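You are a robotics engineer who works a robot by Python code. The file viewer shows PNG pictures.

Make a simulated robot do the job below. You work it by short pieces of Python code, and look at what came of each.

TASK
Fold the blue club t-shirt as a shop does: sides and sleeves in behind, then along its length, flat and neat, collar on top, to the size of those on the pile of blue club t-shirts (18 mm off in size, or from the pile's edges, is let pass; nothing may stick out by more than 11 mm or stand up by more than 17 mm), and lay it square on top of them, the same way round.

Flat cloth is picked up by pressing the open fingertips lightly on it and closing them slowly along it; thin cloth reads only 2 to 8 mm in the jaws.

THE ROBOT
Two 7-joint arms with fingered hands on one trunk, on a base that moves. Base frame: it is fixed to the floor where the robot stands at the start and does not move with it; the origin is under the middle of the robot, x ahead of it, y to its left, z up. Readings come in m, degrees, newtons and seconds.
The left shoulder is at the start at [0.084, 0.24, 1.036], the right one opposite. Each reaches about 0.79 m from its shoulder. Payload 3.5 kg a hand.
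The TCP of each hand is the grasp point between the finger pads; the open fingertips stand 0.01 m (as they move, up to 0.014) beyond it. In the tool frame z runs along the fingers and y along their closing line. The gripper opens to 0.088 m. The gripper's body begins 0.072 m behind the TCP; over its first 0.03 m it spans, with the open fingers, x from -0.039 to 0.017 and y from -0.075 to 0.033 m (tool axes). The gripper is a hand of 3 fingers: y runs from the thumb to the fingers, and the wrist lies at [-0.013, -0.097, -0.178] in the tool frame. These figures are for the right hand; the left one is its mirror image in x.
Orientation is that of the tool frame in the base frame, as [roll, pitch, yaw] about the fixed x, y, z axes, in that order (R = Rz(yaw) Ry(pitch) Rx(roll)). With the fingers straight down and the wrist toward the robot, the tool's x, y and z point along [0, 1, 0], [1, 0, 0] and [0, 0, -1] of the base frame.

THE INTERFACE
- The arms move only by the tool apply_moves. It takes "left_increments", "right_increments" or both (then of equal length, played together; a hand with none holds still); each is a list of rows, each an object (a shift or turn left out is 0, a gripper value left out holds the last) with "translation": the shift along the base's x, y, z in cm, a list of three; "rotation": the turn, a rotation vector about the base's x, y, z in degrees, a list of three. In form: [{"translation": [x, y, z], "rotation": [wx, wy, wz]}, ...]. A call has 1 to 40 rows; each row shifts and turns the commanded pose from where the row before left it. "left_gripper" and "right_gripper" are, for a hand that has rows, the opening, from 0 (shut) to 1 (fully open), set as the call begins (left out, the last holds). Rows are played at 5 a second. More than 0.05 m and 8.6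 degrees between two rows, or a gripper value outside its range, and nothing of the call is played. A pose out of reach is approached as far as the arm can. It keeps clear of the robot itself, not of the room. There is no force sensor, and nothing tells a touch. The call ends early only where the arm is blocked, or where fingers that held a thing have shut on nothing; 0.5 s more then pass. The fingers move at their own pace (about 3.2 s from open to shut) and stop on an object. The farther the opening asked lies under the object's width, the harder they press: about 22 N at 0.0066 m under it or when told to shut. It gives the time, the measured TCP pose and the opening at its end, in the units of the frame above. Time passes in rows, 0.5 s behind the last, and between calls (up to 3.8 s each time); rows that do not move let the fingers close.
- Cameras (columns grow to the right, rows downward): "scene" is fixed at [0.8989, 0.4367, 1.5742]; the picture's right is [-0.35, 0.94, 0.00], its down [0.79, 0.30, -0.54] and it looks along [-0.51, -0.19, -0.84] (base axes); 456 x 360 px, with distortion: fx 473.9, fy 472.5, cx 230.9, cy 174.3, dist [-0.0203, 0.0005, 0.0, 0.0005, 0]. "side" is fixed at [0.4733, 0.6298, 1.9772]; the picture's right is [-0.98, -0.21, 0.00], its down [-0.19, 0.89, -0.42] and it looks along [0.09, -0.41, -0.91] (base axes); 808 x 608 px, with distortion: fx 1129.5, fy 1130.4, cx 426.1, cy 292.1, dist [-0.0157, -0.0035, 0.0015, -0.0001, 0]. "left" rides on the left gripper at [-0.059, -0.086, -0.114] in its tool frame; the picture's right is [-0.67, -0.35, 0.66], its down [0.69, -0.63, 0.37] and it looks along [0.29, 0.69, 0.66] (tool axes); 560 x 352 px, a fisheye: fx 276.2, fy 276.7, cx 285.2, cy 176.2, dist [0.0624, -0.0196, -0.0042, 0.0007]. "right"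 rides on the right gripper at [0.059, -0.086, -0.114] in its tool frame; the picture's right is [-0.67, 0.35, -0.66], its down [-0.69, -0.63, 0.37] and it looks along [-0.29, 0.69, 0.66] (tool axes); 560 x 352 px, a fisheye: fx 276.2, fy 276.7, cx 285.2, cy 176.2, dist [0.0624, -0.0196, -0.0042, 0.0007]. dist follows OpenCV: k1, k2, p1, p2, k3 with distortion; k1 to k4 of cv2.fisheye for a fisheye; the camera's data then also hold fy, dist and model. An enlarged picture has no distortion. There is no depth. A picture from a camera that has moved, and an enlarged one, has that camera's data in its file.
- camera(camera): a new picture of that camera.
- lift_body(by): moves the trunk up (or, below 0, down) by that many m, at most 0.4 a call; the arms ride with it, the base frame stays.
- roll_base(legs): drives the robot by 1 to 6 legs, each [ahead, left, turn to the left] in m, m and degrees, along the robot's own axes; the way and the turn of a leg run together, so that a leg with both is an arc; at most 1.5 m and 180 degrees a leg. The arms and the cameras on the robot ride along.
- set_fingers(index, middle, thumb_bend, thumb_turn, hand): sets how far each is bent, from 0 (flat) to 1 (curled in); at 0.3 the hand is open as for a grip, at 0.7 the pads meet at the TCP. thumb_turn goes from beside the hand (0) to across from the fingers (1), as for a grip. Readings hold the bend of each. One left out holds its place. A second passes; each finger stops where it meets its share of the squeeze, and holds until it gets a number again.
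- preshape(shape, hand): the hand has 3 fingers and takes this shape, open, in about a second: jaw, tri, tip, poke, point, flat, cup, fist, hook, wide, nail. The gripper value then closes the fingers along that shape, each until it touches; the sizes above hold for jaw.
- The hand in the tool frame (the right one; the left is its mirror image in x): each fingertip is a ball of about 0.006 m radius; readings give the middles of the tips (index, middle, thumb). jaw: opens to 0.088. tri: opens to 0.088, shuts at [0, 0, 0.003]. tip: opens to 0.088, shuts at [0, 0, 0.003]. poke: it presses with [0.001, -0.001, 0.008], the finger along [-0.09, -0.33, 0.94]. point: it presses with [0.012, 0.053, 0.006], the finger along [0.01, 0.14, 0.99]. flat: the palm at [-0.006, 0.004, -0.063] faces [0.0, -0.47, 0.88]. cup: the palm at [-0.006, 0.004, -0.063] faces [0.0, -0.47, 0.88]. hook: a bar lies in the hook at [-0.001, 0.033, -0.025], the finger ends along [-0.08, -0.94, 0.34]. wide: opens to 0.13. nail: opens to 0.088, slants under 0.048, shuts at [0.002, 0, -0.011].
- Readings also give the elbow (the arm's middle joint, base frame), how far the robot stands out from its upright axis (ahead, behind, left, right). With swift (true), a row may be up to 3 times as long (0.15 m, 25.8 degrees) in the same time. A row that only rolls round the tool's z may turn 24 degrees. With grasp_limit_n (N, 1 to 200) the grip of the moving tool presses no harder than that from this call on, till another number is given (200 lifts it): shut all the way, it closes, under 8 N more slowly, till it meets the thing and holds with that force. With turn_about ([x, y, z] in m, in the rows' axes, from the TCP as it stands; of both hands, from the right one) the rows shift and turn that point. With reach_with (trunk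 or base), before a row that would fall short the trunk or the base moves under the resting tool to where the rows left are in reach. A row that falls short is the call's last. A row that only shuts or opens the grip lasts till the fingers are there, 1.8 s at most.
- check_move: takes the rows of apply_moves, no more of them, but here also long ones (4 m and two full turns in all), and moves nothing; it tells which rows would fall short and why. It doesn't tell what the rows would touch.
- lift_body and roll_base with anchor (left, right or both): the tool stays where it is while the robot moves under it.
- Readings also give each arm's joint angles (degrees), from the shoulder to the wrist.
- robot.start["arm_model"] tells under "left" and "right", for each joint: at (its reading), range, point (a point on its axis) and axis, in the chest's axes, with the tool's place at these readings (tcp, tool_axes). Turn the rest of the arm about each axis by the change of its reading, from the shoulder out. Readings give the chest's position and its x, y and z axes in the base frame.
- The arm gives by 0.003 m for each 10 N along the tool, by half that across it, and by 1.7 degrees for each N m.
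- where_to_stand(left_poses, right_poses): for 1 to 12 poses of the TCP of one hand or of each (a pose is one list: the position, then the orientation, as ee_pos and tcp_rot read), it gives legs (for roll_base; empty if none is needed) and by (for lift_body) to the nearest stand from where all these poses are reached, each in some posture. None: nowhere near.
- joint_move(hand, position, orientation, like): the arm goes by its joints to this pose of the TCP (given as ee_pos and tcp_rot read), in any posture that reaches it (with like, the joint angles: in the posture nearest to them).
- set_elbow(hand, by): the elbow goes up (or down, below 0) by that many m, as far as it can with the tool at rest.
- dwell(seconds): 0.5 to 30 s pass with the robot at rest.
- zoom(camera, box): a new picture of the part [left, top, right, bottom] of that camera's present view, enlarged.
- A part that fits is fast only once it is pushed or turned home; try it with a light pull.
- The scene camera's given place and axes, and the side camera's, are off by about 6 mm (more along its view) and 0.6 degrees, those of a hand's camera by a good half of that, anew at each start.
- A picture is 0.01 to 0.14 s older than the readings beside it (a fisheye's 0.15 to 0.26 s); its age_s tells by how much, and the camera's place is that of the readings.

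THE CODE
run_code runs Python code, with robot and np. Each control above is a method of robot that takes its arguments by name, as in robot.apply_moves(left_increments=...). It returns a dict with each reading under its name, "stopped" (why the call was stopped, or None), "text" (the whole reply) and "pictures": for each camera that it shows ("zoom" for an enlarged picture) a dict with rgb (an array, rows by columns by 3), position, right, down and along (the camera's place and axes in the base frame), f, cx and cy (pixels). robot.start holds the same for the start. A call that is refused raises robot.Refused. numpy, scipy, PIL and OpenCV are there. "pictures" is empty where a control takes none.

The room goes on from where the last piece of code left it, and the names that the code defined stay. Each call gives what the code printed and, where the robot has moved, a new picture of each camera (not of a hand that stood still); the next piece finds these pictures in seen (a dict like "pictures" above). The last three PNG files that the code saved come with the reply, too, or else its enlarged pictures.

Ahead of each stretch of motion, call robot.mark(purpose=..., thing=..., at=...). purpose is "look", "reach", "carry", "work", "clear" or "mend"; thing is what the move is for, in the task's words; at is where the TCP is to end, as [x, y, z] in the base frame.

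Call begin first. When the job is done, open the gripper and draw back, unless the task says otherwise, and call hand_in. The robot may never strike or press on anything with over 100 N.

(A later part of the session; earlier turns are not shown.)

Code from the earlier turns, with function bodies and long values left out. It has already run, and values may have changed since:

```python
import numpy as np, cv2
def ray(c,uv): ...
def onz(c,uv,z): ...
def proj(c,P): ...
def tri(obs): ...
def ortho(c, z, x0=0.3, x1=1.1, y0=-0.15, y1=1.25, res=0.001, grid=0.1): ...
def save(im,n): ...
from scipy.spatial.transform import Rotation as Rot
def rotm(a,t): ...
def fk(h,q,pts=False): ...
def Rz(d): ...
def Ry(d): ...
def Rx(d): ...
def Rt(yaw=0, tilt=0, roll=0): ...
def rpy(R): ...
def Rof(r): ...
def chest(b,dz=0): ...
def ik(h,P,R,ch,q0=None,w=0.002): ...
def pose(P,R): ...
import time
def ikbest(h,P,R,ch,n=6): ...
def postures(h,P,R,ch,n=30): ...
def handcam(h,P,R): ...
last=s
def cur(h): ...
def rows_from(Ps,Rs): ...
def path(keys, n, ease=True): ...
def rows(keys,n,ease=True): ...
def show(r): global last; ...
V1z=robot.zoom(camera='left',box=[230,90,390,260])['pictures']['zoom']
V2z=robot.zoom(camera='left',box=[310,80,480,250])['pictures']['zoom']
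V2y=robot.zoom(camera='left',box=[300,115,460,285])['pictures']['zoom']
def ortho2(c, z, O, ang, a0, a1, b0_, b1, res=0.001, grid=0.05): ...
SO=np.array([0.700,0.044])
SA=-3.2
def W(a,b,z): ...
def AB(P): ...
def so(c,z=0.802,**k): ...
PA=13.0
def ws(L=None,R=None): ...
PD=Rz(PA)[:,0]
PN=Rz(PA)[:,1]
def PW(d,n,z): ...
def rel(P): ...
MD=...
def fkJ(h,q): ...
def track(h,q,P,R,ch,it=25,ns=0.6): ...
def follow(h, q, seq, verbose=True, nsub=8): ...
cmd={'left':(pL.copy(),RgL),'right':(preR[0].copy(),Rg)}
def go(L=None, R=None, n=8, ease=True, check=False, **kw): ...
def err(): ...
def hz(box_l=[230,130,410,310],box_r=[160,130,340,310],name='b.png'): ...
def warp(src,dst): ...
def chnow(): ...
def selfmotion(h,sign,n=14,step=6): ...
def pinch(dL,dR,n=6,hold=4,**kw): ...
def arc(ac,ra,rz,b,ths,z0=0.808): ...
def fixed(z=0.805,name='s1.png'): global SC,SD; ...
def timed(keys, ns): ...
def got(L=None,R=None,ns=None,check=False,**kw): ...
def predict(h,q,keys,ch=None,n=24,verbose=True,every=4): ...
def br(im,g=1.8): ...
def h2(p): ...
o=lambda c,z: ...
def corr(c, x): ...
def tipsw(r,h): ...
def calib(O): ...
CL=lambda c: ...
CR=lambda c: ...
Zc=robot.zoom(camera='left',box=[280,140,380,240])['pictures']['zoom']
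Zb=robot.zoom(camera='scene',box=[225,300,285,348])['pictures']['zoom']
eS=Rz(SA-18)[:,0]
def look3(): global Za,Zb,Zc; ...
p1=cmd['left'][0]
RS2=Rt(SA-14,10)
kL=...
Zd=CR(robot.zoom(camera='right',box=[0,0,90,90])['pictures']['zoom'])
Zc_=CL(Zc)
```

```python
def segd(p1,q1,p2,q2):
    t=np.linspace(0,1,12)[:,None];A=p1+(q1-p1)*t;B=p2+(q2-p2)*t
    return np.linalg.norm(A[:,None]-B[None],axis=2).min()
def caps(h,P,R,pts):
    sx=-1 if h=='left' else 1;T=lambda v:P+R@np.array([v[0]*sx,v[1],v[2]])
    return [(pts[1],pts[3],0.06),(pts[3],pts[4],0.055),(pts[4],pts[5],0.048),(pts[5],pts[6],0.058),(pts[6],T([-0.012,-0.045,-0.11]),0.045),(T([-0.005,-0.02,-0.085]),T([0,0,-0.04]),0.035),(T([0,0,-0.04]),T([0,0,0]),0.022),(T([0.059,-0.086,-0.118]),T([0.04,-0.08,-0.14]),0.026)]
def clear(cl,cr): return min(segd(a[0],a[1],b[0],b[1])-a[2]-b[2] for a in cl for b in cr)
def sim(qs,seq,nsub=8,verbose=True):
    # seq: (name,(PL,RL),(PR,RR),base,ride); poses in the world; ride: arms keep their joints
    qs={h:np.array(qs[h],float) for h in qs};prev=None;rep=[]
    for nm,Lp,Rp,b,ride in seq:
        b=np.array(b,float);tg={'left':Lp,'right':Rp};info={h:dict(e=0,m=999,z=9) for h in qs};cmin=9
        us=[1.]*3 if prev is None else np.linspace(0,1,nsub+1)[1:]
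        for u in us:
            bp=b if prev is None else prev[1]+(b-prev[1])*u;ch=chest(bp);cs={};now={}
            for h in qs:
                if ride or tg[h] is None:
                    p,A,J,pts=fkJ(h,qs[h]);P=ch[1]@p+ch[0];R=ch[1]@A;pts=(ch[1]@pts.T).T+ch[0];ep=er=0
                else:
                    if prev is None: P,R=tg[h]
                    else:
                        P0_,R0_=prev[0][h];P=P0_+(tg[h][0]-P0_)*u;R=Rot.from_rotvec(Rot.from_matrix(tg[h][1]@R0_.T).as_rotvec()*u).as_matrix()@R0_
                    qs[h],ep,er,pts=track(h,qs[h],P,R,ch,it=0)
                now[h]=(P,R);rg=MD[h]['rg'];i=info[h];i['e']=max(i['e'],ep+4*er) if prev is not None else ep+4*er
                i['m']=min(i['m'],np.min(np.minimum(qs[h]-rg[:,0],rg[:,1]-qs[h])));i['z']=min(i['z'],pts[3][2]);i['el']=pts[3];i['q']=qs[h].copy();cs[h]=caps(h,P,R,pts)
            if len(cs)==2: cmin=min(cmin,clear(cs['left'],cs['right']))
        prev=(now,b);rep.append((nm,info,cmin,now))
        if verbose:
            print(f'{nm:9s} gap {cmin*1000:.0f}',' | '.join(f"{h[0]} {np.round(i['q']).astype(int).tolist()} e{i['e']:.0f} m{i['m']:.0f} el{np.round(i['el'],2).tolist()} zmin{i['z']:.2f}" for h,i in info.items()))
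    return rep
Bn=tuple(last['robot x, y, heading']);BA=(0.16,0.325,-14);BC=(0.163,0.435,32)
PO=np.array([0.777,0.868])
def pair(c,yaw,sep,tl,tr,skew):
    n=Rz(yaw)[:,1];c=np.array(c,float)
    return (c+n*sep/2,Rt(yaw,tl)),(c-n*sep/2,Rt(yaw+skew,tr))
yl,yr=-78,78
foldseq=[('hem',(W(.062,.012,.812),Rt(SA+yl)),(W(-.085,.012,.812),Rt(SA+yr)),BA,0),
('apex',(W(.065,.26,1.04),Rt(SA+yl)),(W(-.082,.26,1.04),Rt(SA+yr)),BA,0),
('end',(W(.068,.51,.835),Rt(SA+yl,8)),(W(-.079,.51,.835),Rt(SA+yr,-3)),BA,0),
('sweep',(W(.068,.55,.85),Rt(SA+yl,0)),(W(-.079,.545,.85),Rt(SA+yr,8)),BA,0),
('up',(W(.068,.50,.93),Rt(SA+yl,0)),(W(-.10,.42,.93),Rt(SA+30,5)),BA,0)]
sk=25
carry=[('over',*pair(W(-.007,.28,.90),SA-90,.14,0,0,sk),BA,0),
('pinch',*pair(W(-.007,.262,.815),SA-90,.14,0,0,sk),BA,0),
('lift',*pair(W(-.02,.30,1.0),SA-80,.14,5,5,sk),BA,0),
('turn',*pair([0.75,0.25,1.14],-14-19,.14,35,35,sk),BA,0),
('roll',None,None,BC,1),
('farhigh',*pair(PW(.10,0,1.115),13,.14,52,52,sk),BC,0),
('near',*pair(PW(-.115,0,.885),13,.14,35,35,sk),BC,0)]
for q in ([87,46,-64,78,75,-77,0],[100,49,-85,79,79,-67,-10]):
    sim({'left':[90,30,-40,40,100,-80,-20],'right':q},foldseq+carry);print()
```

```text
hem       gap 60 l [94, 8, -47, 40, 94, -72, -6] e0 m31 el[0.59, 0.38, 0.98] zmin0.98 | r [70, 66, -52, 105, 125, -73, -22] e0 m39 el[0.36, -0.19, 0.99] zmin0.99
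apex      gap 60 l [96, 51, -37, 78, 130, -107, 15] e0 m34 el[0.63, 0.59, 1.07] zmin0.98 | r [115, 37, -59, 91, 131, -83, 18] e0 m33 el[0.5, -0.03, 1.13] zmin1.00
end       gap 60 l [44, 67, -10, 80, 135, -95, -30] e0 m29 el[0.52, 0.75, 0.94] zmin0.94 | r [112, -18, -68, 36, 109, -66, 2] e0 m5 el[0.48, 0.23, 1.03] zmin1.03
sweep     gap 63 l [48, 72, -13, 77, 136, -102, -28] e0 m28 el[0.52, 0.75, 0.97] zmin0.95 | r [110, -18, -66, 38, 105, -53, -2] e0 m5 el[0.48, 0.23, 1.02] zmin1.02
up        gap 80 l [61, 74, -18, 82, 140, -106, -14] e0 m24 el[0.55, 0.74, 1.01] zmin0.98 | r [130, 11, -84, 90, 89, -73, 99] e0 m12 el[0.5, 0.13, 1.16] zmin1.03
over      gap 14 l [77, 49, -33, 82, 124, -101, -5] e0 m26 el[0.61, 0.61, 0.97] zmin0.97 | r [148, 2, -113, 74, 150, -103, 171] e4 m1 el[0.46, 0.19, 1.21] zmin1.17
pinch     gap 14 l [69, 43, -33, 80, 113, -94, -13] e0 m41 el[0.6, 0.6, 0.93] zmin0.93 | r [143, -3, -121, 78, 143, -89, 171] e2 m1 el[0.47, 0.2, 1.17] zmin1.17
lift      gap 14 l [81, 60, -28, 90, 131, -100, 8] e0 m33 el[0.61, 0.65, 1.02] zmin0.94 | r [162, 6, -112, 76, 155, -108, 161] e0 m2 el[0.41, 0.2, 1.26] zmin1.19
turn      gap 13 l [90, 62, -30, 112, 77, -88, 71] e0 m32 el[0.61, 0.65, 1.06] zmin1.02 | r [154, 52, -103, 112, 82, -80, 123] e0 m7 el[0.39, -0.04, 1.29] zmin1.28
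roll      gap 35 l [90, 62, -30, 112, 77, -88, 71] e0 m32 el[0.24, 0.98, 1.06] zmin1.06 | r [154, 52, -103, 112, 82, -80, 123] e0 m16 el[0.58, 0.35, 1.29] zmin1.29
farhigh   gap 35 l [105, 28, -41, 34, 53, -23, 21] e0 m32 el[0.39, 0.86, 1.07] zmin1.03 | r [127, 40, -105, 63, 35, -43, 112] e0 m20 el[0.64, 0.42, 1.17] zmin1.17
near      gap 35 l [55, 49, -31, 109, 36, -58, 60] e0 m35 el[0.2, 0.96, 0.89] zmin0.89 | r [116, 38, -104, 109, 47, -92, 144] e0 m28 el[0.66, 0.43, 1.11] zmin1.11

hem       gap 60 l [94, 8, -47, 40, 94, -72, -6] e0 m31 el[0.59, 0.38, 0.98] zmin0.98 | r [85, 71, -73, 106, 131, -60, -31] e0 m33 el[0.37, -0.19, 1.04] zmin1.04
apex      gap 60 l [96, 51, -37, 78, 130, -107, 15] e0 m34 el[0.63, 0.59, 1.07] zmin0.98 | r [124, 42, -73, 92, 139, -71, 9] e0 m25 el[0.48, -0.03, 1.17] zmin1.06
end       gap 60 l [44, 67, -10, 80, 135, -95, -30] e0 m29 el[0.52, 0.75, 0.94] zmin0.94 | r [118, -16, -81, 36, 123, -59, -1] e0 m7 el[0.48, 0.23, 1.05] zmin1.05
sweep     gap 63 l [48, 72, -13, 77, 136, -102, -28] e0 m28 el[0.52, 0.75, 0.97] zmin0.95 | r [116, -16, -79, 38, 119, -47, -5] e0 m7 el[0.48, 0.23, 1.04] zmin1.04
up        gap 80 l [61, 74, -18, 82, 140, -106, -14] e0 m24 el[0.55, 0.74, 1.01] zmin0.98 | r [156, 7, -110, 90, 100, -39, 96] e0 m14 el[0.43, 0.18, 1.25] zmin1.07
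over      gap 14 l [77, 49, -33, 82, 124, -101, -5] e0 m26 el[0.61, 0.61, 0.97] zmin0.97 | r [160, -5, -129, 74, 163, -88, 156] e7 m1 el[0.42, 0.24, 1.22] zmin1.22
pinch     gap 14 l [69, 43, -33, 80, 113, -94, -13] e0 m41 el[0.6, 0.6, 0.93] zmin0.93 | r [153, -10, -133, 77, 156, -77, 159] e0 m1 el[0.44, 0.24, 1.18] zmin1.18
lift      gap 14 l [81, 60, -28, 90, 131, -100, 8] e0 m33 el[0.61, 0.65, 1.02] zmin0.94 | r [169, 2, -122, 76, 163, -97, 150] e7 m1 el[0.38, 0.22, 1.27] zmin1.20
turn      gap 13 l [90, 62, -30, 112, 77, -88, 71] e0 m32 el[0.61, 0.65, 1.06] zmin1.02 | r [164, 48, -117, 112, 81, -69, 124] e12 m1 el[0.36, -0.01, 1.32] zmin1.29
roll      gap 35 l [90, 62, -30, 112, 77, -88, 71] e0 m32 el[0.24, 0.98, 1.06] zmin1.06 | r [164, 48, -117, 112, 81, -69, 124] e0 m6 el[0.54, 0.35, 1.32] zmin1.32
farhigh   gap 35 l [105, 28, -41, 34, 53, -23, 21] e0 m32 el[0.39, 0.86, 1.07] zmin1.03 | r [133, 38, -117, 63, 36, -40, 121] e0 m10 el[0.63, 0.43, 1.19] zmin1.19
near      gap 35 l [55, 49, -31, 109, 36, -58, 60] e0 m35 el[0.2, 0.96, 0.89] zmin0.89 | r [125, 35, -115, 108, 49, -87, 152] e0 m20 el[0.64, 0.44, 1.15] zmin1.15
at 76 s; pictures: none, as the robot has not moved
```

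```python
def mkcarry(BP,sk,yl0=-90,tl=0,tr=0,sep=.142):
    h=BP[2];fw=Rz(h)[:,0];lf=Rz(h)[:,1];c=np.array([BP[0],BP[1],0])+0.62*fw+0.03*lf+[0,0,1.14]
    return [('over',*pair(W(-.007,.275,.88),SA-90,sep,tl,tr,sk),BP,0),
('pinch',*pair(W(-.007,.262,.815),SA-90,sep,tl,tr,sk),BP,0),
('lift',*pair(W(-.015,.27,1.0),SA-80,sep,8,8,sk),BP,0),
('turn',*pair(c,h-19,sep,35,35,sk),BP,0),
('roll',None,None,BC,1),
('farhigh',*pair(PW(.10,0,1.115),13,sep,52,52,sk),BC,0),
('near',*pair(PW(-.115,0,.885),13,sep,35,35,sk),BC,0)]
t0=time.time();res=[]
for BP in [(0.16,0.40,-14),(0.16,0.44,-14),(0.16,0.40,-28),(0.16,0.44,-28),(0.16,0.44,-40)]:
  for sk in (15,25):
    seq=mkcarry(BP,sk);ps=postures('right',*seq[0][2],chest(BP),14)
    best=None
    for m,q,el in ps:
        if q[5]>0: continue
        rep=sim({'right':q},seq,nsub=5,verbose=False)
        sc=min(r_[1]['right']['m']-r_[1]['right']['e'] for r_ in rep);z=min(r_[1]['right']['z'] for r_ in rep)
        if z>0.93 and (best is None or sc>best[0]): best=(round(sc),q,round(z,2))
    print(BP,sk,best)
print(time.time()-t0)
```

```text
(0.16, 0.4, -14) 15 (-378, [133, 17, -103, 87, 143, -119, -166], np.float64(1.02))
(0.16, 0.4, -14) 25 (2, [154, 9, -126, 91, 145, -83, 164], np.float64(1.15))
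(0.16, 0.44, -14) 15 (-19, [158, 7, -136, 92, 154, -77, 160], np.float64(1.18))
(0.16, 0.44, -14) 25 None
(0.16, 0.4, -28) 15 (5, [149, -7, -116, 66, 153, -100, 165], np.float64(1.14))
(0.16, 0.4, -28) 25 (7, [146, -2, -110, 73, 140, -99, 163], np.float64(1.09))
(0.16, 0.44, -28) 15 (6, [150, -1, -119, 74, 149, -94, 163], np.float64(1.16))
(0.16, 0.44, -28) 25 (1, [138, 7, -103, 80, 131, -106, 169], np.float64(1.04))
(0.16, 0.44, -40) 15 (5, [137, -12, -96, 54, 135, -117, 167], np.float64(1.03))
(0.16, 0.44, -40) 25 (10, [146, -10, -106, 62, 136, -97, 152], np.float64(1.1))
9.612650871276855
at 76 s; pictures: none, as the robot has not moved
```

```python
t0=time.time()
for BP in [(0.16,0.40,-5),(0.16,0.44,-5),(0.16,0.44,-18)]:
  for sk in (0,12,24):
    seq=mkcarry(BP,sk);ps=postures('right',*seq[0][2],chest(BP),16)
    best=None
    for m,q,el in ps:
        if q[5]<0: continue
        rep=sim({'right':q},seq,nsub=5,verbose=False)
        sc=min(r_[1]['right']['m']-r_[1]['right']['e'] for r_ in rep);z=min(r_[1]['right']['z'] for r_ in rep)
        if z>0.93 and (best is None or sc>best[0]): best=(round(sc),q,round(z,2))
    print(BP,sk,best)
print(time.time()-t0)
sim({'left':[77,49,-33,82,124,-101,-5],'right':[121,26,-110,82,-116,116,-55]},mkcarry((0.16,0.44,-5),12));
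```

```text
(0.16, 0.4, -5) 0 (3, [139, 24, -116, 91, -97, 111, -51], np.float64(1.16))
(0.16, 0.4, -5) 12 (-13, [125, 30, -97, 97, -130, 132, -64], np.float64(1.11))
(0.16, 0.4, -5) 24 (-40, [160, 12, -138, 101, -71, 72, -59], np.float64(1.2))
(0.16, 0.44, -5) 0 (2, [140, 29, -120, 97, -97, 106, -50], np.float64(1.18))
(0.16, 0.44, -5) 12 (-4, [136, 33, -113, 103, -109, 110, -55], np.float64(1.17))
(0.16, 0.44, -5) 24 (-64, [121, 39, -94, 108, -139, 131, -72], np.float64(1.1))
(0.16, 0.44, -18) 0 (5, [138, 13, -112, 80, -103, 114, -62], np.float64(1.15))
(0.16, 0.44, -18) 12 (-14, [123, 19, -91, 87, -141, 137, -79], np.float64(1.08))
(0.16, 0.44, -18) 24 (-40, [145, 16, -116, 92, -101, 94, -66], np.float64(1.18))
8.53280258178711
over      gap -8 l [95, 16, -40, 48, 112, -94, -16] e0 m39 el[0.59, 0.6, 1.0] zmin1.00 | r [132, 35, -108, 103, -116, 117, -58] e0 m38 el[0.53, 0.17, 1.19] zmin1.19
pinch     gap -8 l [90, 11, -41, 43, 106, -87, -24] e0 m34 el[0.58, 0.59, 0.97] zmin0.97 | r [124, 33, -110, 104, -121, 112, -51] e0 m37 el[0.55, 0.17, 1.15] zmin1.15
lift      gap -7 l [99, 25, -37, 63, 114, -93, 3] e0 m37 el[0.6, 0.64, 1.04] zmin0.97 | r [151, 39, -112, 106, -115, 124, -78] e0 m19 el[0.47, 0.18, 1.28] zmin1.16
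turn      gap -18 l [94, 53, -34, 104, 72, -88, 70] e0 m40 el[0.58, 0.79, 1.06] zmin1.03 | r [157, 49, -111, 107, -142, 86, -101] e0 m11 el[0.43, 0.13, 1.3] zmin1.28
roll      gap 3 l [94, 53, -34, 104, 72, -88, 70] e0 m40 el[0.29, 0.96, 1.06] zmin1.06 | r [157, 49, -111, 107, -142, 86, -101] e0 m13 el[0.57, 0.35, 1.3] zmin1.30
farhigh   gap 3 l [105, 28, -42, 34, 54, -23, 21] e0 m32 el[0.39, 0.86, 1.07] zmin1.04 | r [131, 32, -113, 58, -162, 58, -93] e0 m2 el[0.62, 0.46, 1.18] zmin1.18
near      gap 3 l [56, 50, -32, 109, 36, -58, 60] e0 m35 el[0.2, 0.96, 0.9] zmin0.90 | r [137, 21, -127, 102, -163, 89, -66] e7 m1 el[0.57, 0.5, 1.19] zmin1.19
at 76 s; pictures: none, as the robot has not moved
```

```python
def pair2(c,yaw,sep,tl,tr,skew,rl=0,rr=0,skl=0):
    n=Rz(yaw)[:,1];c=np.array(c,float)
    # roll>0 leans the wrist to the hand's right
    return (c+n*sep/2,Rz(yaw)@Rx(-rl)@Rt(skl,tl)),(c-n*sep/2,Rz(yaw)@Rx(rr)@Rt(skew,tr))
def mkcarry(BP,sk,tp=-17,rr=0,sep=.145,rl=0,fwd=0.64,zc=1.125,tt=30,BC=BC,tf=50):
    h=BP[2];fw=Rz(h)[:,0];lf=Rz(h)[:,1];c=np.array([BP[0],BP[1],0])+fwd*fw+0.03*lf+[0,0,zc]
    return [('over',*pair2(W(-.007,.262,.86),SA-90,sep,tp,tp,sk,rl,rr),BP,0),
('pinch',*pair2(W(-.007,.262,.815),SA-90,sep,tp,tp,sk,rl,rr),BP,0),
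('lift',*pair2(W(-.015,.25,0.97),SA-80,sep,tp+12,tp+12,sk,rl,rr),BP,0),
('turn',*pair2(c,h-19,sep,tt,tt,sk,rl,rr),BP,0),
('roll',None,None,BC,1),
('farhigh',*pair2(PW(.10,0,1.115),13,sep,tf,tf,sk,rl,rr),BC,0),
('near',*pair2(PW(-.115,0,.885),13,sep,35,35,sk,rl,rr),BC,0)]
t0=time.time()
for BP in [(0.16,0.38,-14),(0.16,0.43,-25)]:
  for sk,rr in ((10,0),(20,0),(10,12),(20,12),(0,15)):
    seq=mkcarry(BP,sk,rr=rr);ps=postures('right',*seq[0][2],chest(BP),22)
    best={1:None,-1:None}
    for m,q,el in ps:
        rep=sim({'right':q},seq,nsub=5,verbose=False)
        sc=min(r_[1]['right']['m']-r_[1]['right']['e'] for r_ in rep);z=min(r_[1]['right']['z'] for r_ in rep);k=int(np.sign(q[5]))
        if z>0.9 and (best[k] is None or sc>best[k][0]): best[k]=(round(sc),q,float(round(z,2)))
    print(BP,sk,rr,best)
print(time.time()-t0)
```

```text
(0.16, 0.38, -14) 10 0 {1: (-13, [105, 23, -72, 91, -153, 142, -78], 1.02), -1: (2, [145, 18, -122, 90, 149, -79, 169], 1.16)}
(0.16, 0.38, -14) 20 0 {1: (-24, [135, 24, -108, 93, -98, 90, -61], 1.16), -1: (5, [142, 21, -117, 93, 140, -80, 165], 1.12)}
(0.16, 0.38, -14) 10 12 {1: (-2, [140, 23, -112, 101, -100, 83, -36], 1.18), -1: (-297, [112, 26, -81, 101, 125, -126, -147], 1.02)}
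(0.16, 0.38, -14) 20 12 {1: (-54, [131, 27, -102, 103, -117, 95, -47], 1.15), -1: (-10, [155, 14, -129, 102, 133, -58, 169], 1.15)}
(0.16, 0.38, -14) 0 15 {1: (7, [133, 25, -104, 101, -110, 93, -28], 1.15), -1: (-69, [164, 3, -139, 100, 156, -49, 169], 1.19)}
(0.16, 0.43, -25) 10 0 {1: (-8, [143, 12, -118, 82, -79, 81, -65], 1.18), -1: (9, [142, 13, -117, 82, 146, -83, 162], 1.16)}
(0.16, 0.43, -25) 20 0 {1: (-11, [143, 14, -117, 85, -83, 78, -71], 1.18), -1: (2, [127, 19, -96, 85, 130, -102, 169], 1.02)}
(0.16, 0.43, -25) 10 12 {1: None, -1: (-29, [151, 11, -124, 94, 135, -64, 169], 1.16)}
(0.16, 0.43, -25) 20 12 {1: (-45, [139, 19, -110, 96, -104, 79, -52], 1.17), -1: (-16, [157, 8, -130, 95, 136, -53, 155], 1.15)}
(0.16, 0.43, -25) 0 15 {1: (4, [140, 17, -110, 94, -100, 81, -35], 1.17), -1: (-71, [159, 5, -132, 94, 147, -54, 169], 1.2)}
13.770267486572266
at 76 s; pictures: none, as the robot has not moved
```

```python
t0=time.time()
for sk,rr,hd in ((0,15,32),(0,15,40),(8,8,36),(-8,15,40)):
    BC_=(0.163,0.435,hd)
    for nm,(Lp,Rp) in (('farhigh',pair2(PW(.10,0,1.115),13,.145,50,50,sk,0,rr)),('mid',pair2(PW(0,0,1.0),13,.145,42,42,sk,0,rr)),('near',pair2(PW(-.115,0,.885),13,.145,30,30,sk,0,rr))):
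        ps=postures('right',*Rp,chest(BC_),22)
        print(sk,rr,hd,nm,'flipped',[p for p in ps if p[1][5]>0 and p[1][2]<0][:2],'natural',[p for p in ps if p[1][5]<0][:1])
print(time.time()-t0)
```

```text
0 15 32 farhigh flipped [(3, [141, 17, -144, 49, -129, 56, -72], [0.56, 0.51, 1.2]), (3, [129, 26, -108, 50, -161, 71, -89], [0.6, 0.48, 1.17])] natural [(36, [130, 26, -111, 50, 60, -71, 131], [0.6, 0.48, 1.17])]
0 15 32 mid flipped [(14, [143, 23, -133, 82, -149, 76, -59], [0.56, 0.49, 1.22]), (3, [148, 16, -144, 82, -139, 67, -50], [0.53, 0.51, 1.23])] natural [(48, [90, 25, -50, 82, 29, -109, 122], [0.64, 0.45, 0.98])]
0 15 32 near flipped [(16, [142, 17, -131, 100, -148, 82, -45], [0.55, 0.51, 1.21]), (3, [50, -20, -15, 99, 102, 93, -160], [0.43, 0.49, 0.81])] natural [(31, [64, 8, -38, 100, 16, -121, 114], [0.56, 0.45, 0.84])]
0 15 40 farhigh flipped [(13, [100, 37, -50, 66, 151, 92, -124], [0.67, 0.48, 1.06])] natural [(58, [98, 35, -45, 66, 22, -92, 108], [0.67, 0.49, 1.05])]
0 15 40 mid flipped [(24, [88, 40, -54, 94, 140, 118, -128], [0.68, 0.45, 1.0]), (18, [93, 43, -61, 94, 146, 117, -122], [0.68, 0.45, 1.02])] natural [(20, [68, -3, -1, 93, -19, -90, 72], [0.53, 0.54, 0.86])]
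0 15 40 near flipped [(11, [143, 25, -136, 110, -151, 86, -41], [0.56, 0.54, 1.22]), (5, [137, 31, -129, 110, -159, 95, -50], [0.59, 0.52, 1.2])] natural [(32, [55, 9, -28, 109, 10, -122, 107], [0.55, 0.47, 0.81])]
8 8 36 farhigh flipped [(4, [103, 35, -54, 64, 160, 79, -125], [0.66, 0.46, 1.06]), (3, [134, 38, -118, 64, -161, 65, -84], [0.62, 0.46, 1.2])] natural [(61, [109, 39, -67, 64, 32, -78, 107], [0.66, 0.45, 1.09])]
8 8 36 mid flipped [(3, [141, 34, -131, 92, -161, 77, -65], [0.6, 0.47, 1.22]), (3, [141, 34, -131, 92, -161, 77, -65], [0.6, 0.47, 1.22])] natural [(52, [85, 33, -48, 92, 29, -104, 111], [0.67, 0.44, 0.97])]
8 8 36 near flipped [(5, [138, 27, -129, 107, -159, 87, -56], [0.58, 0.51, 1.2]), (4, [51, -4, -22, 106, 110, 104, -168], [0.49, 0.47, 0.8])] natural [(37, [66, 20, -43, 107, 29, -124, 115], [0.61, 0.44, 0.86])]
-8 15 40 farhigh flipped [(35, [97, 23, -28, 57, 128, 95, -137], [0.63, 0.53, 1.03]), (34, [96, 22, -25, 57, 127, 95, -138], [0.63, 0.54, 1.02])] natural [(54, [103, 31, -48, 58, 25, -99, 113], [0.65, 0.51, 1.06])]
-8 15 40 mid flipped [(26, [81, 25, -36, 87, 118, 125, -146], [0.64, 0.49, 0.94]), (23, [79, 21, -31, 87, 115, 122, -149], [0.63, 0.5, 0.93])] natural [(40, [80, 23, -34, 87, 22, -124, 119], [0.64, 0.5, 0.94])]
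-8 15 40 near flipped [(14, [65, 18, -39, 104, 99, 147, -158], [0.6, 0.48, 0.86]), (5, [49, -18, -10, 103, 90, 103, -163], [0.43, 0.52, 0.8])] natural [(23, [62, 13, -35, 104, 27, -141, 130], [0.58, 0.48, 0.84])]
16.514784574508667
at 76 s; pictures: none, as the robot has not moved
```

```python
def DN(P):
    P=np.asarray(P,float).reshape(-1,3);d=P-np.array([PO[0],PO[1],0]);return np.stack([d@PD,d@PN,P[:,2]],1)
c1,c2,c2y=CL(V1z),CL(V2z),CL(V2y)
def crop(c,box,k): 
    x0,y0,x1,y1=box;return cv2.resize(br(c['rgb'][y0:y1,x0:x1],2.0),None,fx=k,fy=k,interpolation=cv2.INTER_CUBIC)
save(np.hstack([crop(V1z,(270,155,380,245),6),crop(V2y,(270,35,380,125),6)]),'a.png')
save(np.hstack([crop(V1z,(290,390,390,490),6),crop(V2y,(360,320,460,420),6)]),'b.png')
save(np.hstack([br(ortho2(c2y,0.853,PO,PA,-0.16,0.16,-0.15,0.15,res=0.0005,grid=0.02),1.5),br(ortho2(c1,0.853,PO,PA,-0.16,0.16,-0.15,0.15,res=0.0005,grid=0.02),1.5)]),'p3.png')
```

```text
at 76 s; pictures: a.png, b.png, p3.png
```

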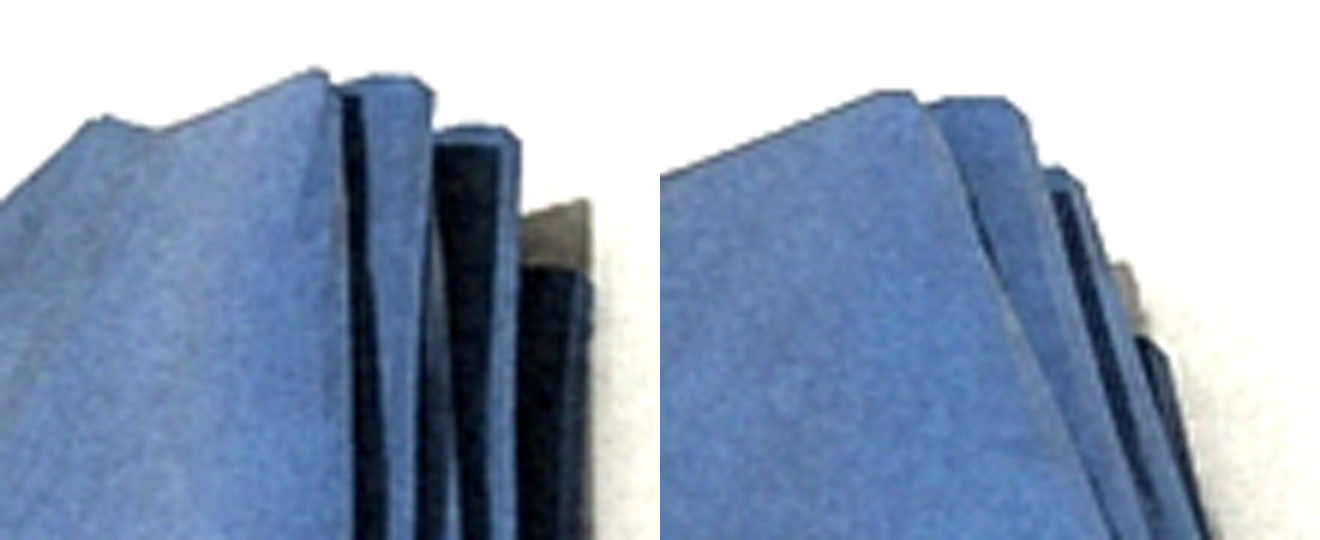

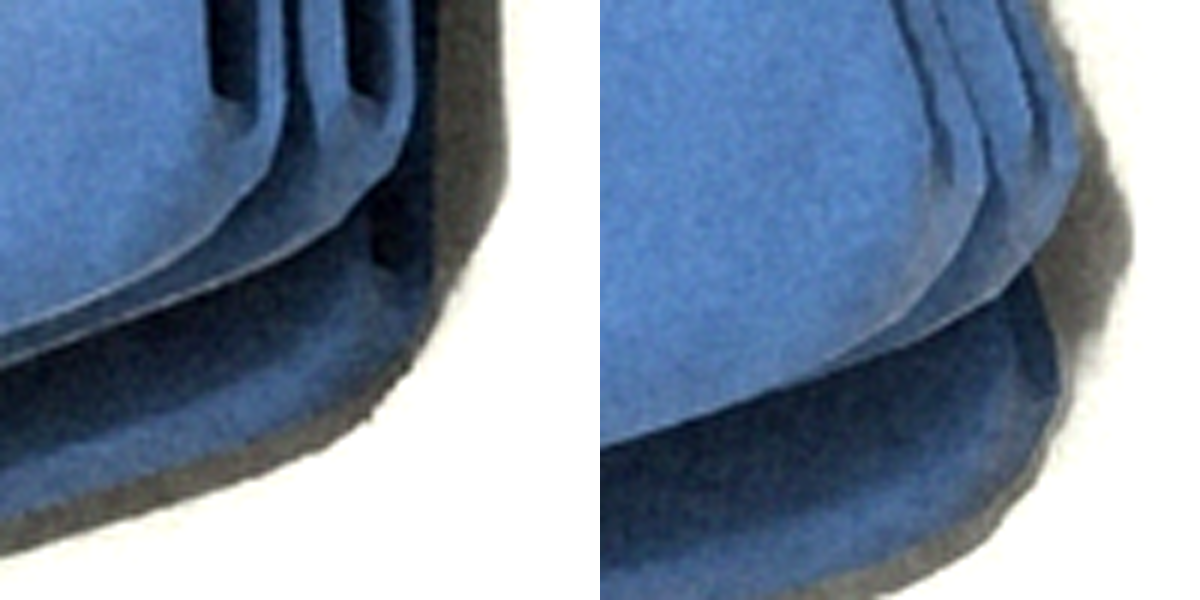

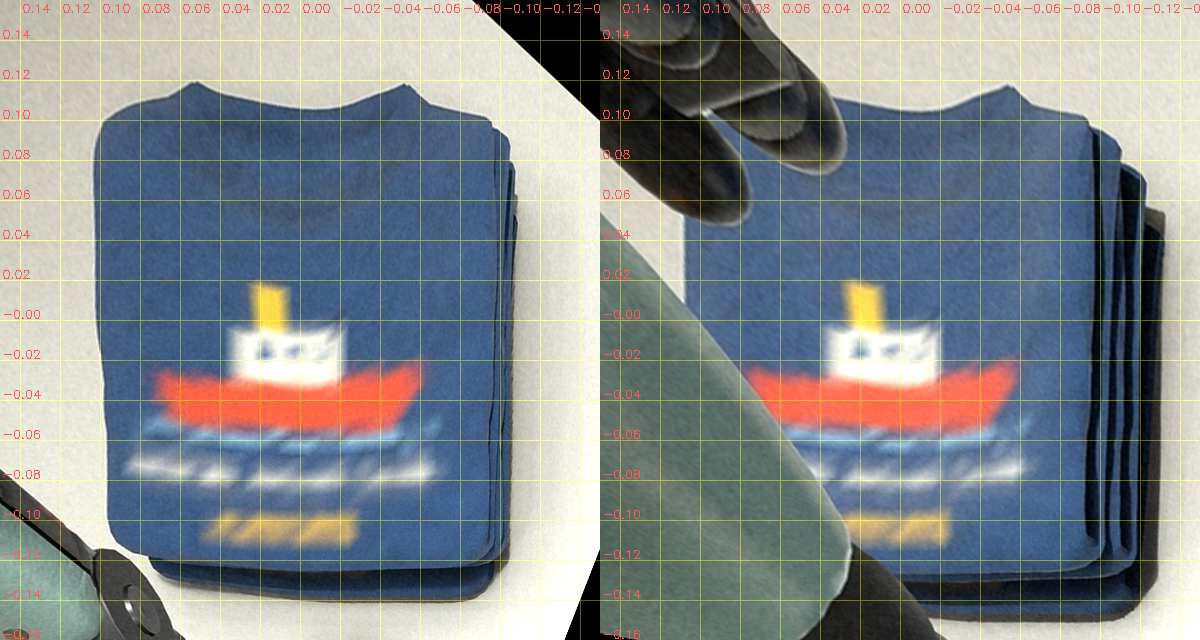

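```python
for nm,a,b in [('far top',(323.7,166.7),(311.7,50.3)),('far 2',(340.8,168.3),(329.2,52)),('far 3',(355.3,176.3),(339.2,64.2)),('far bottom',(367.5,199.7),(353.3,92.5)),('near top',(334.2,420),(422.5,354.2)),('near 2',(355,420),(438.3,353.3)),('collar',(287,174.5),(248,66))]:
    p,e=tri([(c1,a),(c2y,b)]);print(nm,DN(p)[0],e)
print(DN(onz(c2y,[(119,137),(248,66)],0.849)))
print('left edge',DN(onz(c2y,[(68,205),(79,320),(88,425)],0.853)),'near edge',DN(onz(c2y,[(115,453),(250,428),(370,395)],0.852)))
print('shadow corner on table',DN(onz(c1,[(368,188)],0.8)),DN(onz(c2y,[(349,80)],0.8)))
```

```text
far top [ 0.095  -0.0963  0.8564] [0.0002, 0.0002]
far 2 [ 0.0992 -0.1025  0.8437] [0.0001, 0.0001]
far 3 [ 0.1062 -0.1013  0.8236] [0.0004, 0.0004]
far bottom [ 0.0949 -0.0994  0.806 ] [0.0006, 0.0006]
near top [-0.1107 -0.0923  0.8428] [0.0015, 0.0015]
near 2 [-0.1037 -0.0949  0.8249] [0.0014, 0.0014]
collar [ 0.1192 -0.0539  0.85  ] [0.0001, 0.0001]
[[ 0.1238  0.0538  0.849 ]
 [ 0.1202 -0.0535  0.849 ]]
left edge [[ 0.0812  0.1025  0.853 ]
 [-0.0209  0.098   0.853 ]
 [-0.0954  0.0954  0.853 ]] near edge [[-0.1168  0.078   0.852 ]
 [-0.1246 -0.0063  0.852 ]
 [-0.1253 -0.0675  0.852 ]]
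shadow corner on table [[ 0.1148 -0.0962  0.8   ]] [[ 0.1119 -0.0985  0.8   ]]
at 76 s; pictures: none, as the robot has not moved
```

```python
def mkfold(BA,yl=-80,yr=80):
    return [('hem',(W(.057,.004,.812),Rt(SA+yl,-6)),(W(-.079,.004,.812),Rt(SA+yr,8)),BA,0),
('apex',(W(.061,.26,1.03),Rt(SA+yl,0)),(W(-.075,.26,1.03),Rt(SA+yr,0)),BA,0),
('end',(W(.064,.492,.835),Rt(SA+yl-6,10)),(W(-.072,.492,.835),Rt(SA+yr+6,-3)),BA,0),
('sweep',(W(.064,.54,.84),Rt(SA+yl-6,0)),(W(-.072,.54,.84),Rt(SA+yr+6,6)),BA,0)]
for BA in [(0.168,0.30,-6),(0.168,0.325,-8)]:
    for q in ([70,66,-52,105,125,-73,-22],[95,71,-85,106,135,-55,-35]):
        print(BA);sim({'left':[94,20,-60,40,100,-72,-6],'right':q},mkfold(BA))
```

```text
(0.168, 0.3, -6)
hem       gap 62 l [105, -7, -57, 18, 108, -72, -18] e15 m16 el[0.55, 0.33, 1.02] zmin1.02 | r [54, 79, -43, 112, 131, -62, -34] e0 m32 el[0.37, -0.22, 1.0] zmin1.00
apex      gap 57 l [103, 46, -48, 73, 134, -100, 5] e0 m25 el[0.6, 0.59, 1.08] zmin1.02 | r [112, 45, -59, 99, 129, -82, 23] e0 m27 el[0.54, -0.05, 1.12] zmin1.01
end       gap 59 l [63, 62, -30, 70, 144, -98, -40] e0 m20 el[0.52, 0.72, 0.96] zmin0.96 | r [106, -5, -68, 50, 108, -68, 4] e0 m18 el[0.53, 0.19, 1.02] zmin1.02
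sweep     gap 65 l [66, 66, -34, 68, 142, -105, -38] e0 m20 el[0.53, 0.73, 0.98] zmin0.96 | r [106, -12, -64, 40, 106, -58, -6] e0 m11 el[0.52, 0.22, 1.01] zmin1.01
(0.168, 0.3, -6)
hem       gap 62 l [105, -7, -57, 18, 108, -72, -18] e15 m16 el[0.55, 0.33, 1.02] zmin1.02 | r [82, 86, -80, 113, 143, -46, -50] e0 m21 el[0.38, -0.22, 1.07] zmin1.07
apex      gap 57 l [103, 46, -48, 73, 134, -100, 5] e0 m25 el[0.6, 0.59, 1.08] zmin1.02 | r [129, 51, -83, 99, 139, -62, 8] e0 m25 el[0.51, -0.05, 1.2] zmin1.08
end       gap 59 l [63, 62, -30, 70, 144, -98, -40] e0 m20 el[0.52, 0.72, 0.96] zmin0.96 | r [117, -3, -88, 51, 128, -54, -3] e0 m20 el[0.53, 0.2, 1.06] zmin1.06
sweep     gap 65 l [66, 66, -34, 68, 142, -105, -38] e0 m20 el[0.53, 0.73, 0.98] zmin0.96 | r [114, -10, -83, 41, 127, -48, -11] e0 m13 el[0.52, 0.22, 1.04] zmin1.04
(0.168, 0.325, -8)
hem       gap 62 l [106, -8, -56, 15, 107, -71, -18] e23 m13 el[0.54, 0.34, 1.02] zmin1.02 | r [55, 78, -43, 108, 135, -66, -37] e0 m29 el[0.35, -0.2, 1.0] zmin1.00
apex      gap 57 l [102, 46, -47, 73, 132, -99, 8] e0 m20 el[0.61, 0.6, 1.08] zmin1.02 | r [111, 46, -59, 99, 131, -82, 20] e0 m29 el[0.52, -0.04, 1.12] zmin1.00
end       gap 59 l [60, 63, -28, 74, 141, -95, -38] e0 m23 el[0.53, 0.74, 0.96] zmin0.96 | r [106, -3, -69, 55, 108, -68, 4] e0 m20 el[0.54, 0.19, 1.02] zmin1.02
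sweep     gap 65 l [63, 67, -31, 72, 140, -102, -35] e0 m23 el[0.53, 0.75, 0.98] zmin0.96 | r [105, -9, -66, 47, 105, -59, -4] e0 m14 el[0.52, 0.22, 1.01] zmin1.01
(0.168, 0.325, -8)
hem       gap 62 l [106, -8, -56, 15, 107, -71, -18] e23 m13 el[0.54, 0.34, 1.02] zmin1.02 | r [82, 85, -79, 109, 147, -50, -53] e0 m17 el[0.37, -0.2, 1.07] zmin1.07
apex      gap 57 l [102, 46, -47, 73, 132, -99, 8] e0 m20 el[0.61, 0.6, 1.08] zmin1.02 | r [128, 52, -83, 99, 141, -63, 5] e0 m22 el[0.49, -0.04, 1.19] zmin1.08
end       gap 59 l [60, 63, -28, 74, 141, -95, -38] e0 m23 el[0.53, 0.74, 0.96] zmin0.96 | r [117, 0, -88, 55, 128, -53, -3] e0 m23 el[0.54, 0.2, 1.07] zmin1.07
sweep     gap 65 l [63, 67, -31, 72, 140, -102, -35] e0 m23 el[0.53, 0.75, 0.98] zmin0.96 | r [114, -6, -84, 47, 126, -47, -10] e0 m17 el[0.53, 0.22, 1.05] zmin1.05
at 76 s; pictures: none, as the robot has not moved
```

```python
def RLh(yaw,tilt,lean=4): return Rz(SA)@Ry(-lean)@Rt(yaw,tilt)   # lean>0: wrist toward the robot
def RRh(yaw,tilt,lean=0): return Rz(SA)@Ry(-lean)@Rt(yaw,tilt)
def mkfold(BA):
    return [('hem',(W(.057,.004,.812),RLh(-79,-6)),(W(-.079,.004,.812),RRh(82,8)),BA,0),
('apex',(W(.061,.26,1.03),RLh(-85,0)),(W(-.075,.26,1.03),RRh(86,0)),BA,0),
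('end',(W(.064,.492,.835),RLh(-90,10)),(W(-.072,.492,.835),RRh(90,-5,3)),BA,0),
('sweep',(W(.064,.54,.84),RLh(-88,0)),(W(-.072,.54,.84),RRh(88,6,3)),BA,0)]
BA=(0.168,0.288,-8)
sim({'left':[94,20,-60,40,100,-72,-6],'right':[82,78,-70,110,135,-58,-35]},mkfold(BA))
ch=chest(BA);qR0=np.array(last['right_joint angles']);qL0=np.array(last['left_joint angles'])
for h,q in (('left',qL0),('right',qR0)):
    p,A,J,pts=fkJ(h,q);print(h,'after roll',AB(ch[1]@p+ch[0]),(ch[1]@pts[3]+ch[0]))
tR=(W(-.085,-0.005,.90),RRh(82,8))
qR1,ep,er,pts=track('right',[85,78,-68,110,138,-62,-30],*tR,ch,it=0);print(np.round(qR1),ep,er)
for u in np.linspace(0,1,11):
    p,A,J,pts=fkJ('right',qR0+(qR1-qR0)*u);pts=(ch[1]@pts.T).T+ch[0];P=ch[1]@p+ch[0];R=ch[1]@A
    print(round(u,1),np.round(AB(P)[0],3),'cam',np.round(AB(P+R@[0.059,-0.086,-0.114])[0],3),'wrist',np.round(pts[5],3))
```

```text
hem       gap 53 l [100, 3, -60, 37, 101, -71, -6] e0 m26 el[0.58, 0.36, 1.0] zmin1.00 | r [75, 80, -68, 111, 137, -53, -42] e0 m27 el[0.38, -0.23, 1.04] zmin1.04
apex      gap 53 l [100, 52, -47, 78, 135, -99, 0] e0 m29 el[0.61, 0.6, 1.08] zmin1.01 | r [123, 43, -74, 93, 140, -71, 5] e0 m24 el[0.52, -0.05, 1.17] zmin1.05
end       gap 60 l [59, 67, -29, 72, 147, -98, -48] e0 m17 el[0.52, 0.72, 0.97] zmin0.97 | r [116, -13, -80, 37, 125, -63, -10] e0 m10 el[0.51, 0.21, 1.05] zmin1.05
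sweep     gap 65 l [61, 71, -31, 71, 143, -101, -45] e0 m18 el[0.52, 0.73, 0.99] zmin0.97 | r [114, -19, -75, 27, 125, -53, -20] e0 m4 el[0.49, 0.24, 1.03] zmin1.03
left after roll [[-0.0473  0.405   0.8905]] [0.4858 0.7563 0.9972]
right after roll [[-0.0408  0.047   0.9144]] [ 0.4522 -0.1626  1.153 ]
[ 83.  86. -63. 114. 147. -62. -35.] 7.466459423212687e-12 0.0
0.0 [-0.041  0.047  0.914] cam [-0.116  0.112  1.033] wrist [0.573 0.092 1.097]
0.1 [-0.094  0.097  0.905] cam [-0.118  0.116  1.057] wrist [0.58  0.078 1.094]
0.2 [-0.126  0.147  0.94 ] cam [-0.101  0.108  1.087] wrist [0.586 0.063 1.091]
0.3 [-0.119  0.18   1.   ] cam [-0.067  0.082  1.108] wrist [0.592 0.047 1.088]
0.4 [-0.074  0.18   1.058] cam [-0.03   0.04   1.107] wrist [0.596 0.031 1.084]
0.5 [-0.008  0.146  1.084] cam [-0.005 -0.009  1.082] wrist [0.6   0.014 1.08 ]
0.6 [0.049 0.09  1.066] cam [-0.005 -0.052  1.04 ] wrist [ 0.603 -0.004  1.077]
0.7 [0.071 0.034 1.013] cam [-0.031 -0.081  0.998] wrist [ 0.605 -0.022  1.073]
0.8 [ 0.049 -0.003  0.949] cam [-0.074 -0.093  0.974] wrist [ 0.605 -0.04   1.069]
0.9 [-0.01  -0.014  0.904] cam [-0.121 -0.095  0.975] wrist [ 0.605 -0.059  1.066]
1.0 [-0.085 -0.005  0.9  ] cam [-0.158 -0.097  1.001] wrist [ 0.604 -0.077  1.063]
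at 76 s; pictures: none, as the robot has not moved
```

```python
def legto(b):
    b0_=np.array(last['robot x, y, heading']);dh=b[2]-b0_[2];d=np.array([b[0]-b0_[0],b[1]-b0_[1],0])
    v=Rz(-(b0_[2]+dh/2))@d;k=1 if abs(dh)<1e-6 else np.radians(dh/2)/np.sin(np.radians(dh/2))
    return [float(v[0]*k),float(v[1]*k),float(dh)]
robot.mark(purpose='reach',thing='hem corners of the blue club t-shirt',at=W(-.079,.004,.812).tolist())
r=robot.roll_base(legs=[legto((0.166,0.296,-7))]);show(r)
cmd['left']=cur('left');cmd['right']=cur('right')
tR=(W(-.080,0.000,.885),RRh(82,8))
qR1,ep,er,pts=track('right',[82,80,-66,110,138,-62,-32],*tR,chnow(),it=0);print(np.round(qR1),ep)
try:
    r=robot.joint_move(hand='right',position=tR[0].tolist(),orientation=rpy(tR[1]).tolist(),like=qR1.tolist());show(r);cmd['right']=tR;err()
except robot.Refused as e: print('refused',e)
```

```text
t 77.3 stopped None
left [0.6658, 0.4686, 0.8859] [-177.0, 0.3, 60.9] w 0.0144 bend [0.64, 0.64, 0.63, 1.0] q [52.5, 77.1, -21.7, 131.2, 98.4, -93.9, 68.1] el [0.469, 0.77, 0.997]
right [0.6572, 0.1106, 0.9111] [-177.0, 0.0, 83.0] w 0.0365 bend [0.53, 0.54, 0.54, 1.0] q [117.7, 68.6, -90.1, 124.8, -135.3, 86.3, -117.6] el [0.447, -0.149, 1.153]
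base [0.1599, 0.3004, -7.3] chest [0.2181, 0.2948, 1.0409] trunk [-0.127, 0.327]
[ 80.  85. -62. 110. 146. -63. -37.] 3.3472540221104964e-12
t 82.5 stopped None
left [0.6657, 0.4664, 0.8863] [-177.0, 0.2, 60.9] w 0.0144 bend [0.64, 0.64, 0.63, 1.0] q [52.8, 77.3, -21.6, 131.2, 98.7, -94.1, 68.3] el [0.469, 0.77, 0.996]
right [0.6201, 0.0477, 0.8851] [171.9, 0.0, 168.9] w 0.0367 bend [0.53, 0.53, 0.54, 1.0] q [79.6, 85.4, -61.0, 111.1, 146.5, -63.5, -36.4] el [0.363, -0.226, 1.068]
base [0.1599, 0.3003, -7.3] chest [0.2185, 0.2925, 1.0396] trunk [-0.127, 0.327]
  left ab [-0.0578  0.4198  0.8863] meas-cmd mm [-0.1 -2.2  0.4] rot [ 0.1 -0.  -0. ] tips z [0.8825 0.883  0.8851]
  right ab [-0.08   -0.0008  0.8851] meas-cmd mm [-0.  -0.8  0.1] rot [ 0.1 -0.   0.1] tips z [0.8841 0.8849 0.8798]
at 83 s; pictures: scene, right, left, side
```

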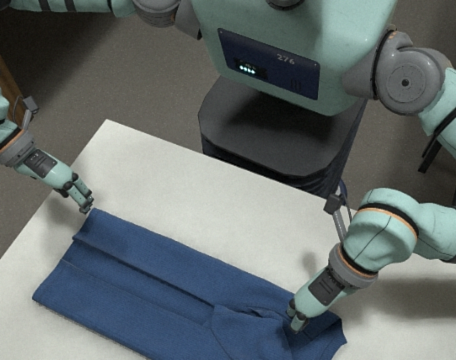

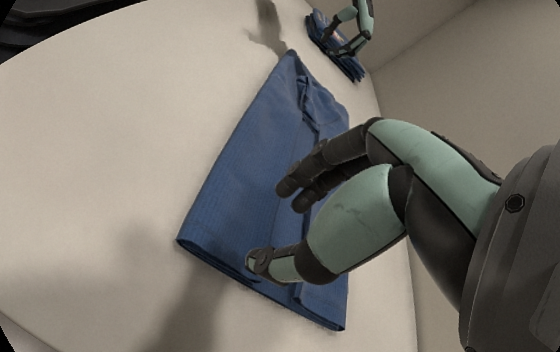

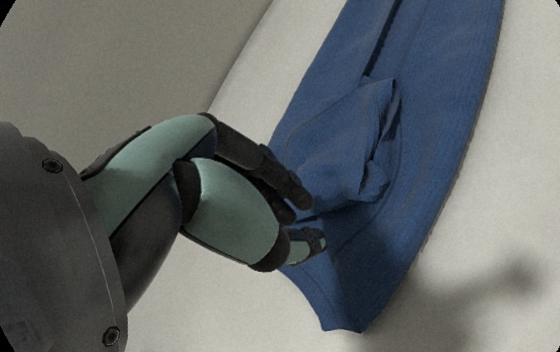

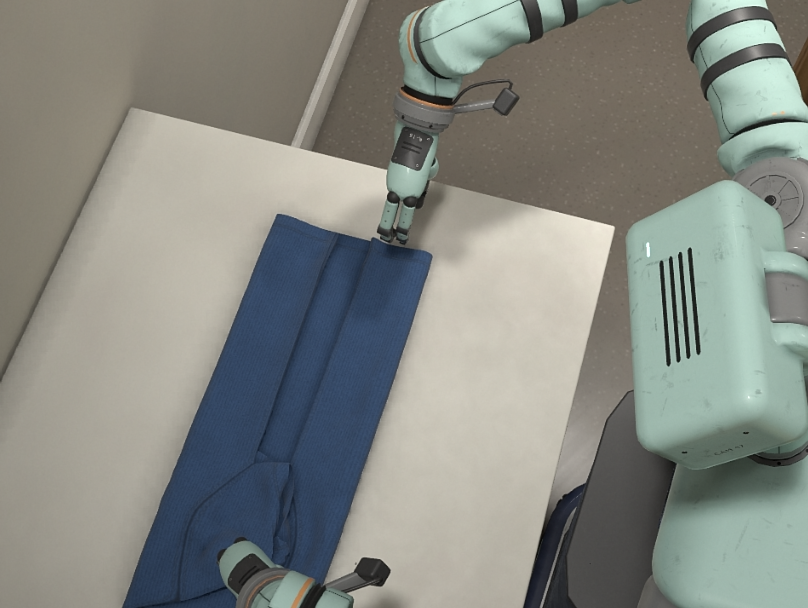

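```python
Zd=CR(robot.zoom(camera='right',box=[160,170,360,350])['pictures']['zoom'])
SD=robot.zoom(camera='side',box=[250,170,460,330])['pictures']['zoom']
save(br(Zd['rgb']),'c.png')
save(np.hstack([br(ortho2(c,0.807,SO,SA,-0.13,0.11,-0.04,0.08,res=0.0003,grid=0.02),1.4) for c in (SD,Zd)]),'a.png')
gL=(W(.056,.004,.810),RLh(-77,-6,5));gR=(W(-.079,.004,.8097),RRh(82,8))
kL=[(W(0.0,0.22,0.91),RLh(-55,-5,2)),(gL[0]+[0,0.005,0.035],gL[1]),gL]
kR=[(gR[0]+[0,0,0.055],gR[1]),(gR[0]+[0,0,0.03],gR[1]),gR]
predict('left',last['left_joint angles'],[cmd['left']]+kL,n=12,every=3)
fL=[(W(.061,.26,1.03),RLh(-85,0)),(W(.064,.492,.835),RLh(-88,10)),(W(.064,.54,.84),RLh(-86,0))]
fR=[(W(-.075,.26,1.03),RRh(86,0)),(W(-.072,.492,.835),RRh(88,-3,3)),(W(-.072,.54,.84),RRh(86,8,3))]
print(robot.check_move(left_increments=timed([cmd['left']]+kL+fL,[6,6,3,10,10,3]),right_increments=timed([cmd['right']]+kR+fR,[6,6,3,10,10,3]))['text'])
```

```text
[-0.058  0.422  0.886] [52, 77, -21, 130, 98, -93, 67] elbow [0.468 0.769 0.994] 0.0
[-0.025  0.308  0.907] [73, 57, -35, 118, 101, -102, 61] elbow [0.557 0.673 0.978] 0.0
[0.007 0.194 0.909] [84, 36, -41, 97, 98, -102, 46] elbow [0.597 0.561 0.973] 0.0
[0.043 0.062 0.882] [94, 12, -43, 62, 88, -91, 20] elbow [0.589 0.424 0.985] 0.0
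[0.056 0.004 0.81 ] [100, -5, -42, 26, 85, -74, -11] elbow [0.548 0.339 0.997] 0.0
right hand would fall short: row 35, 36, 38 (row 35: the arm would meet the robot's body; short by 0.019 m and 0.0 degrees; no clear posture reaches the last pose from here; it does with the base 0.0 m ahead and 0.1 to the left; it does with the tool turned by [19.0, -24.0, -2.0] degrees about the base axes; with reach_with the robot looks for a place from which the rows are in reach)
left fingertips at the last pose, as now bent (base frame): [[0.789, 0.566, 0.838], [0.803, 0.565, 0.839], [0.794, 0.591, 0.839]]
right fingertips at the last pose, as now bent (base frame): [[0.657, 0.612, 0.839], [0.671, 0.61, 0.841], [0.656, 0.563, 0.834]]
at 83 s; pictures: scene, side, c.png, a.png
```

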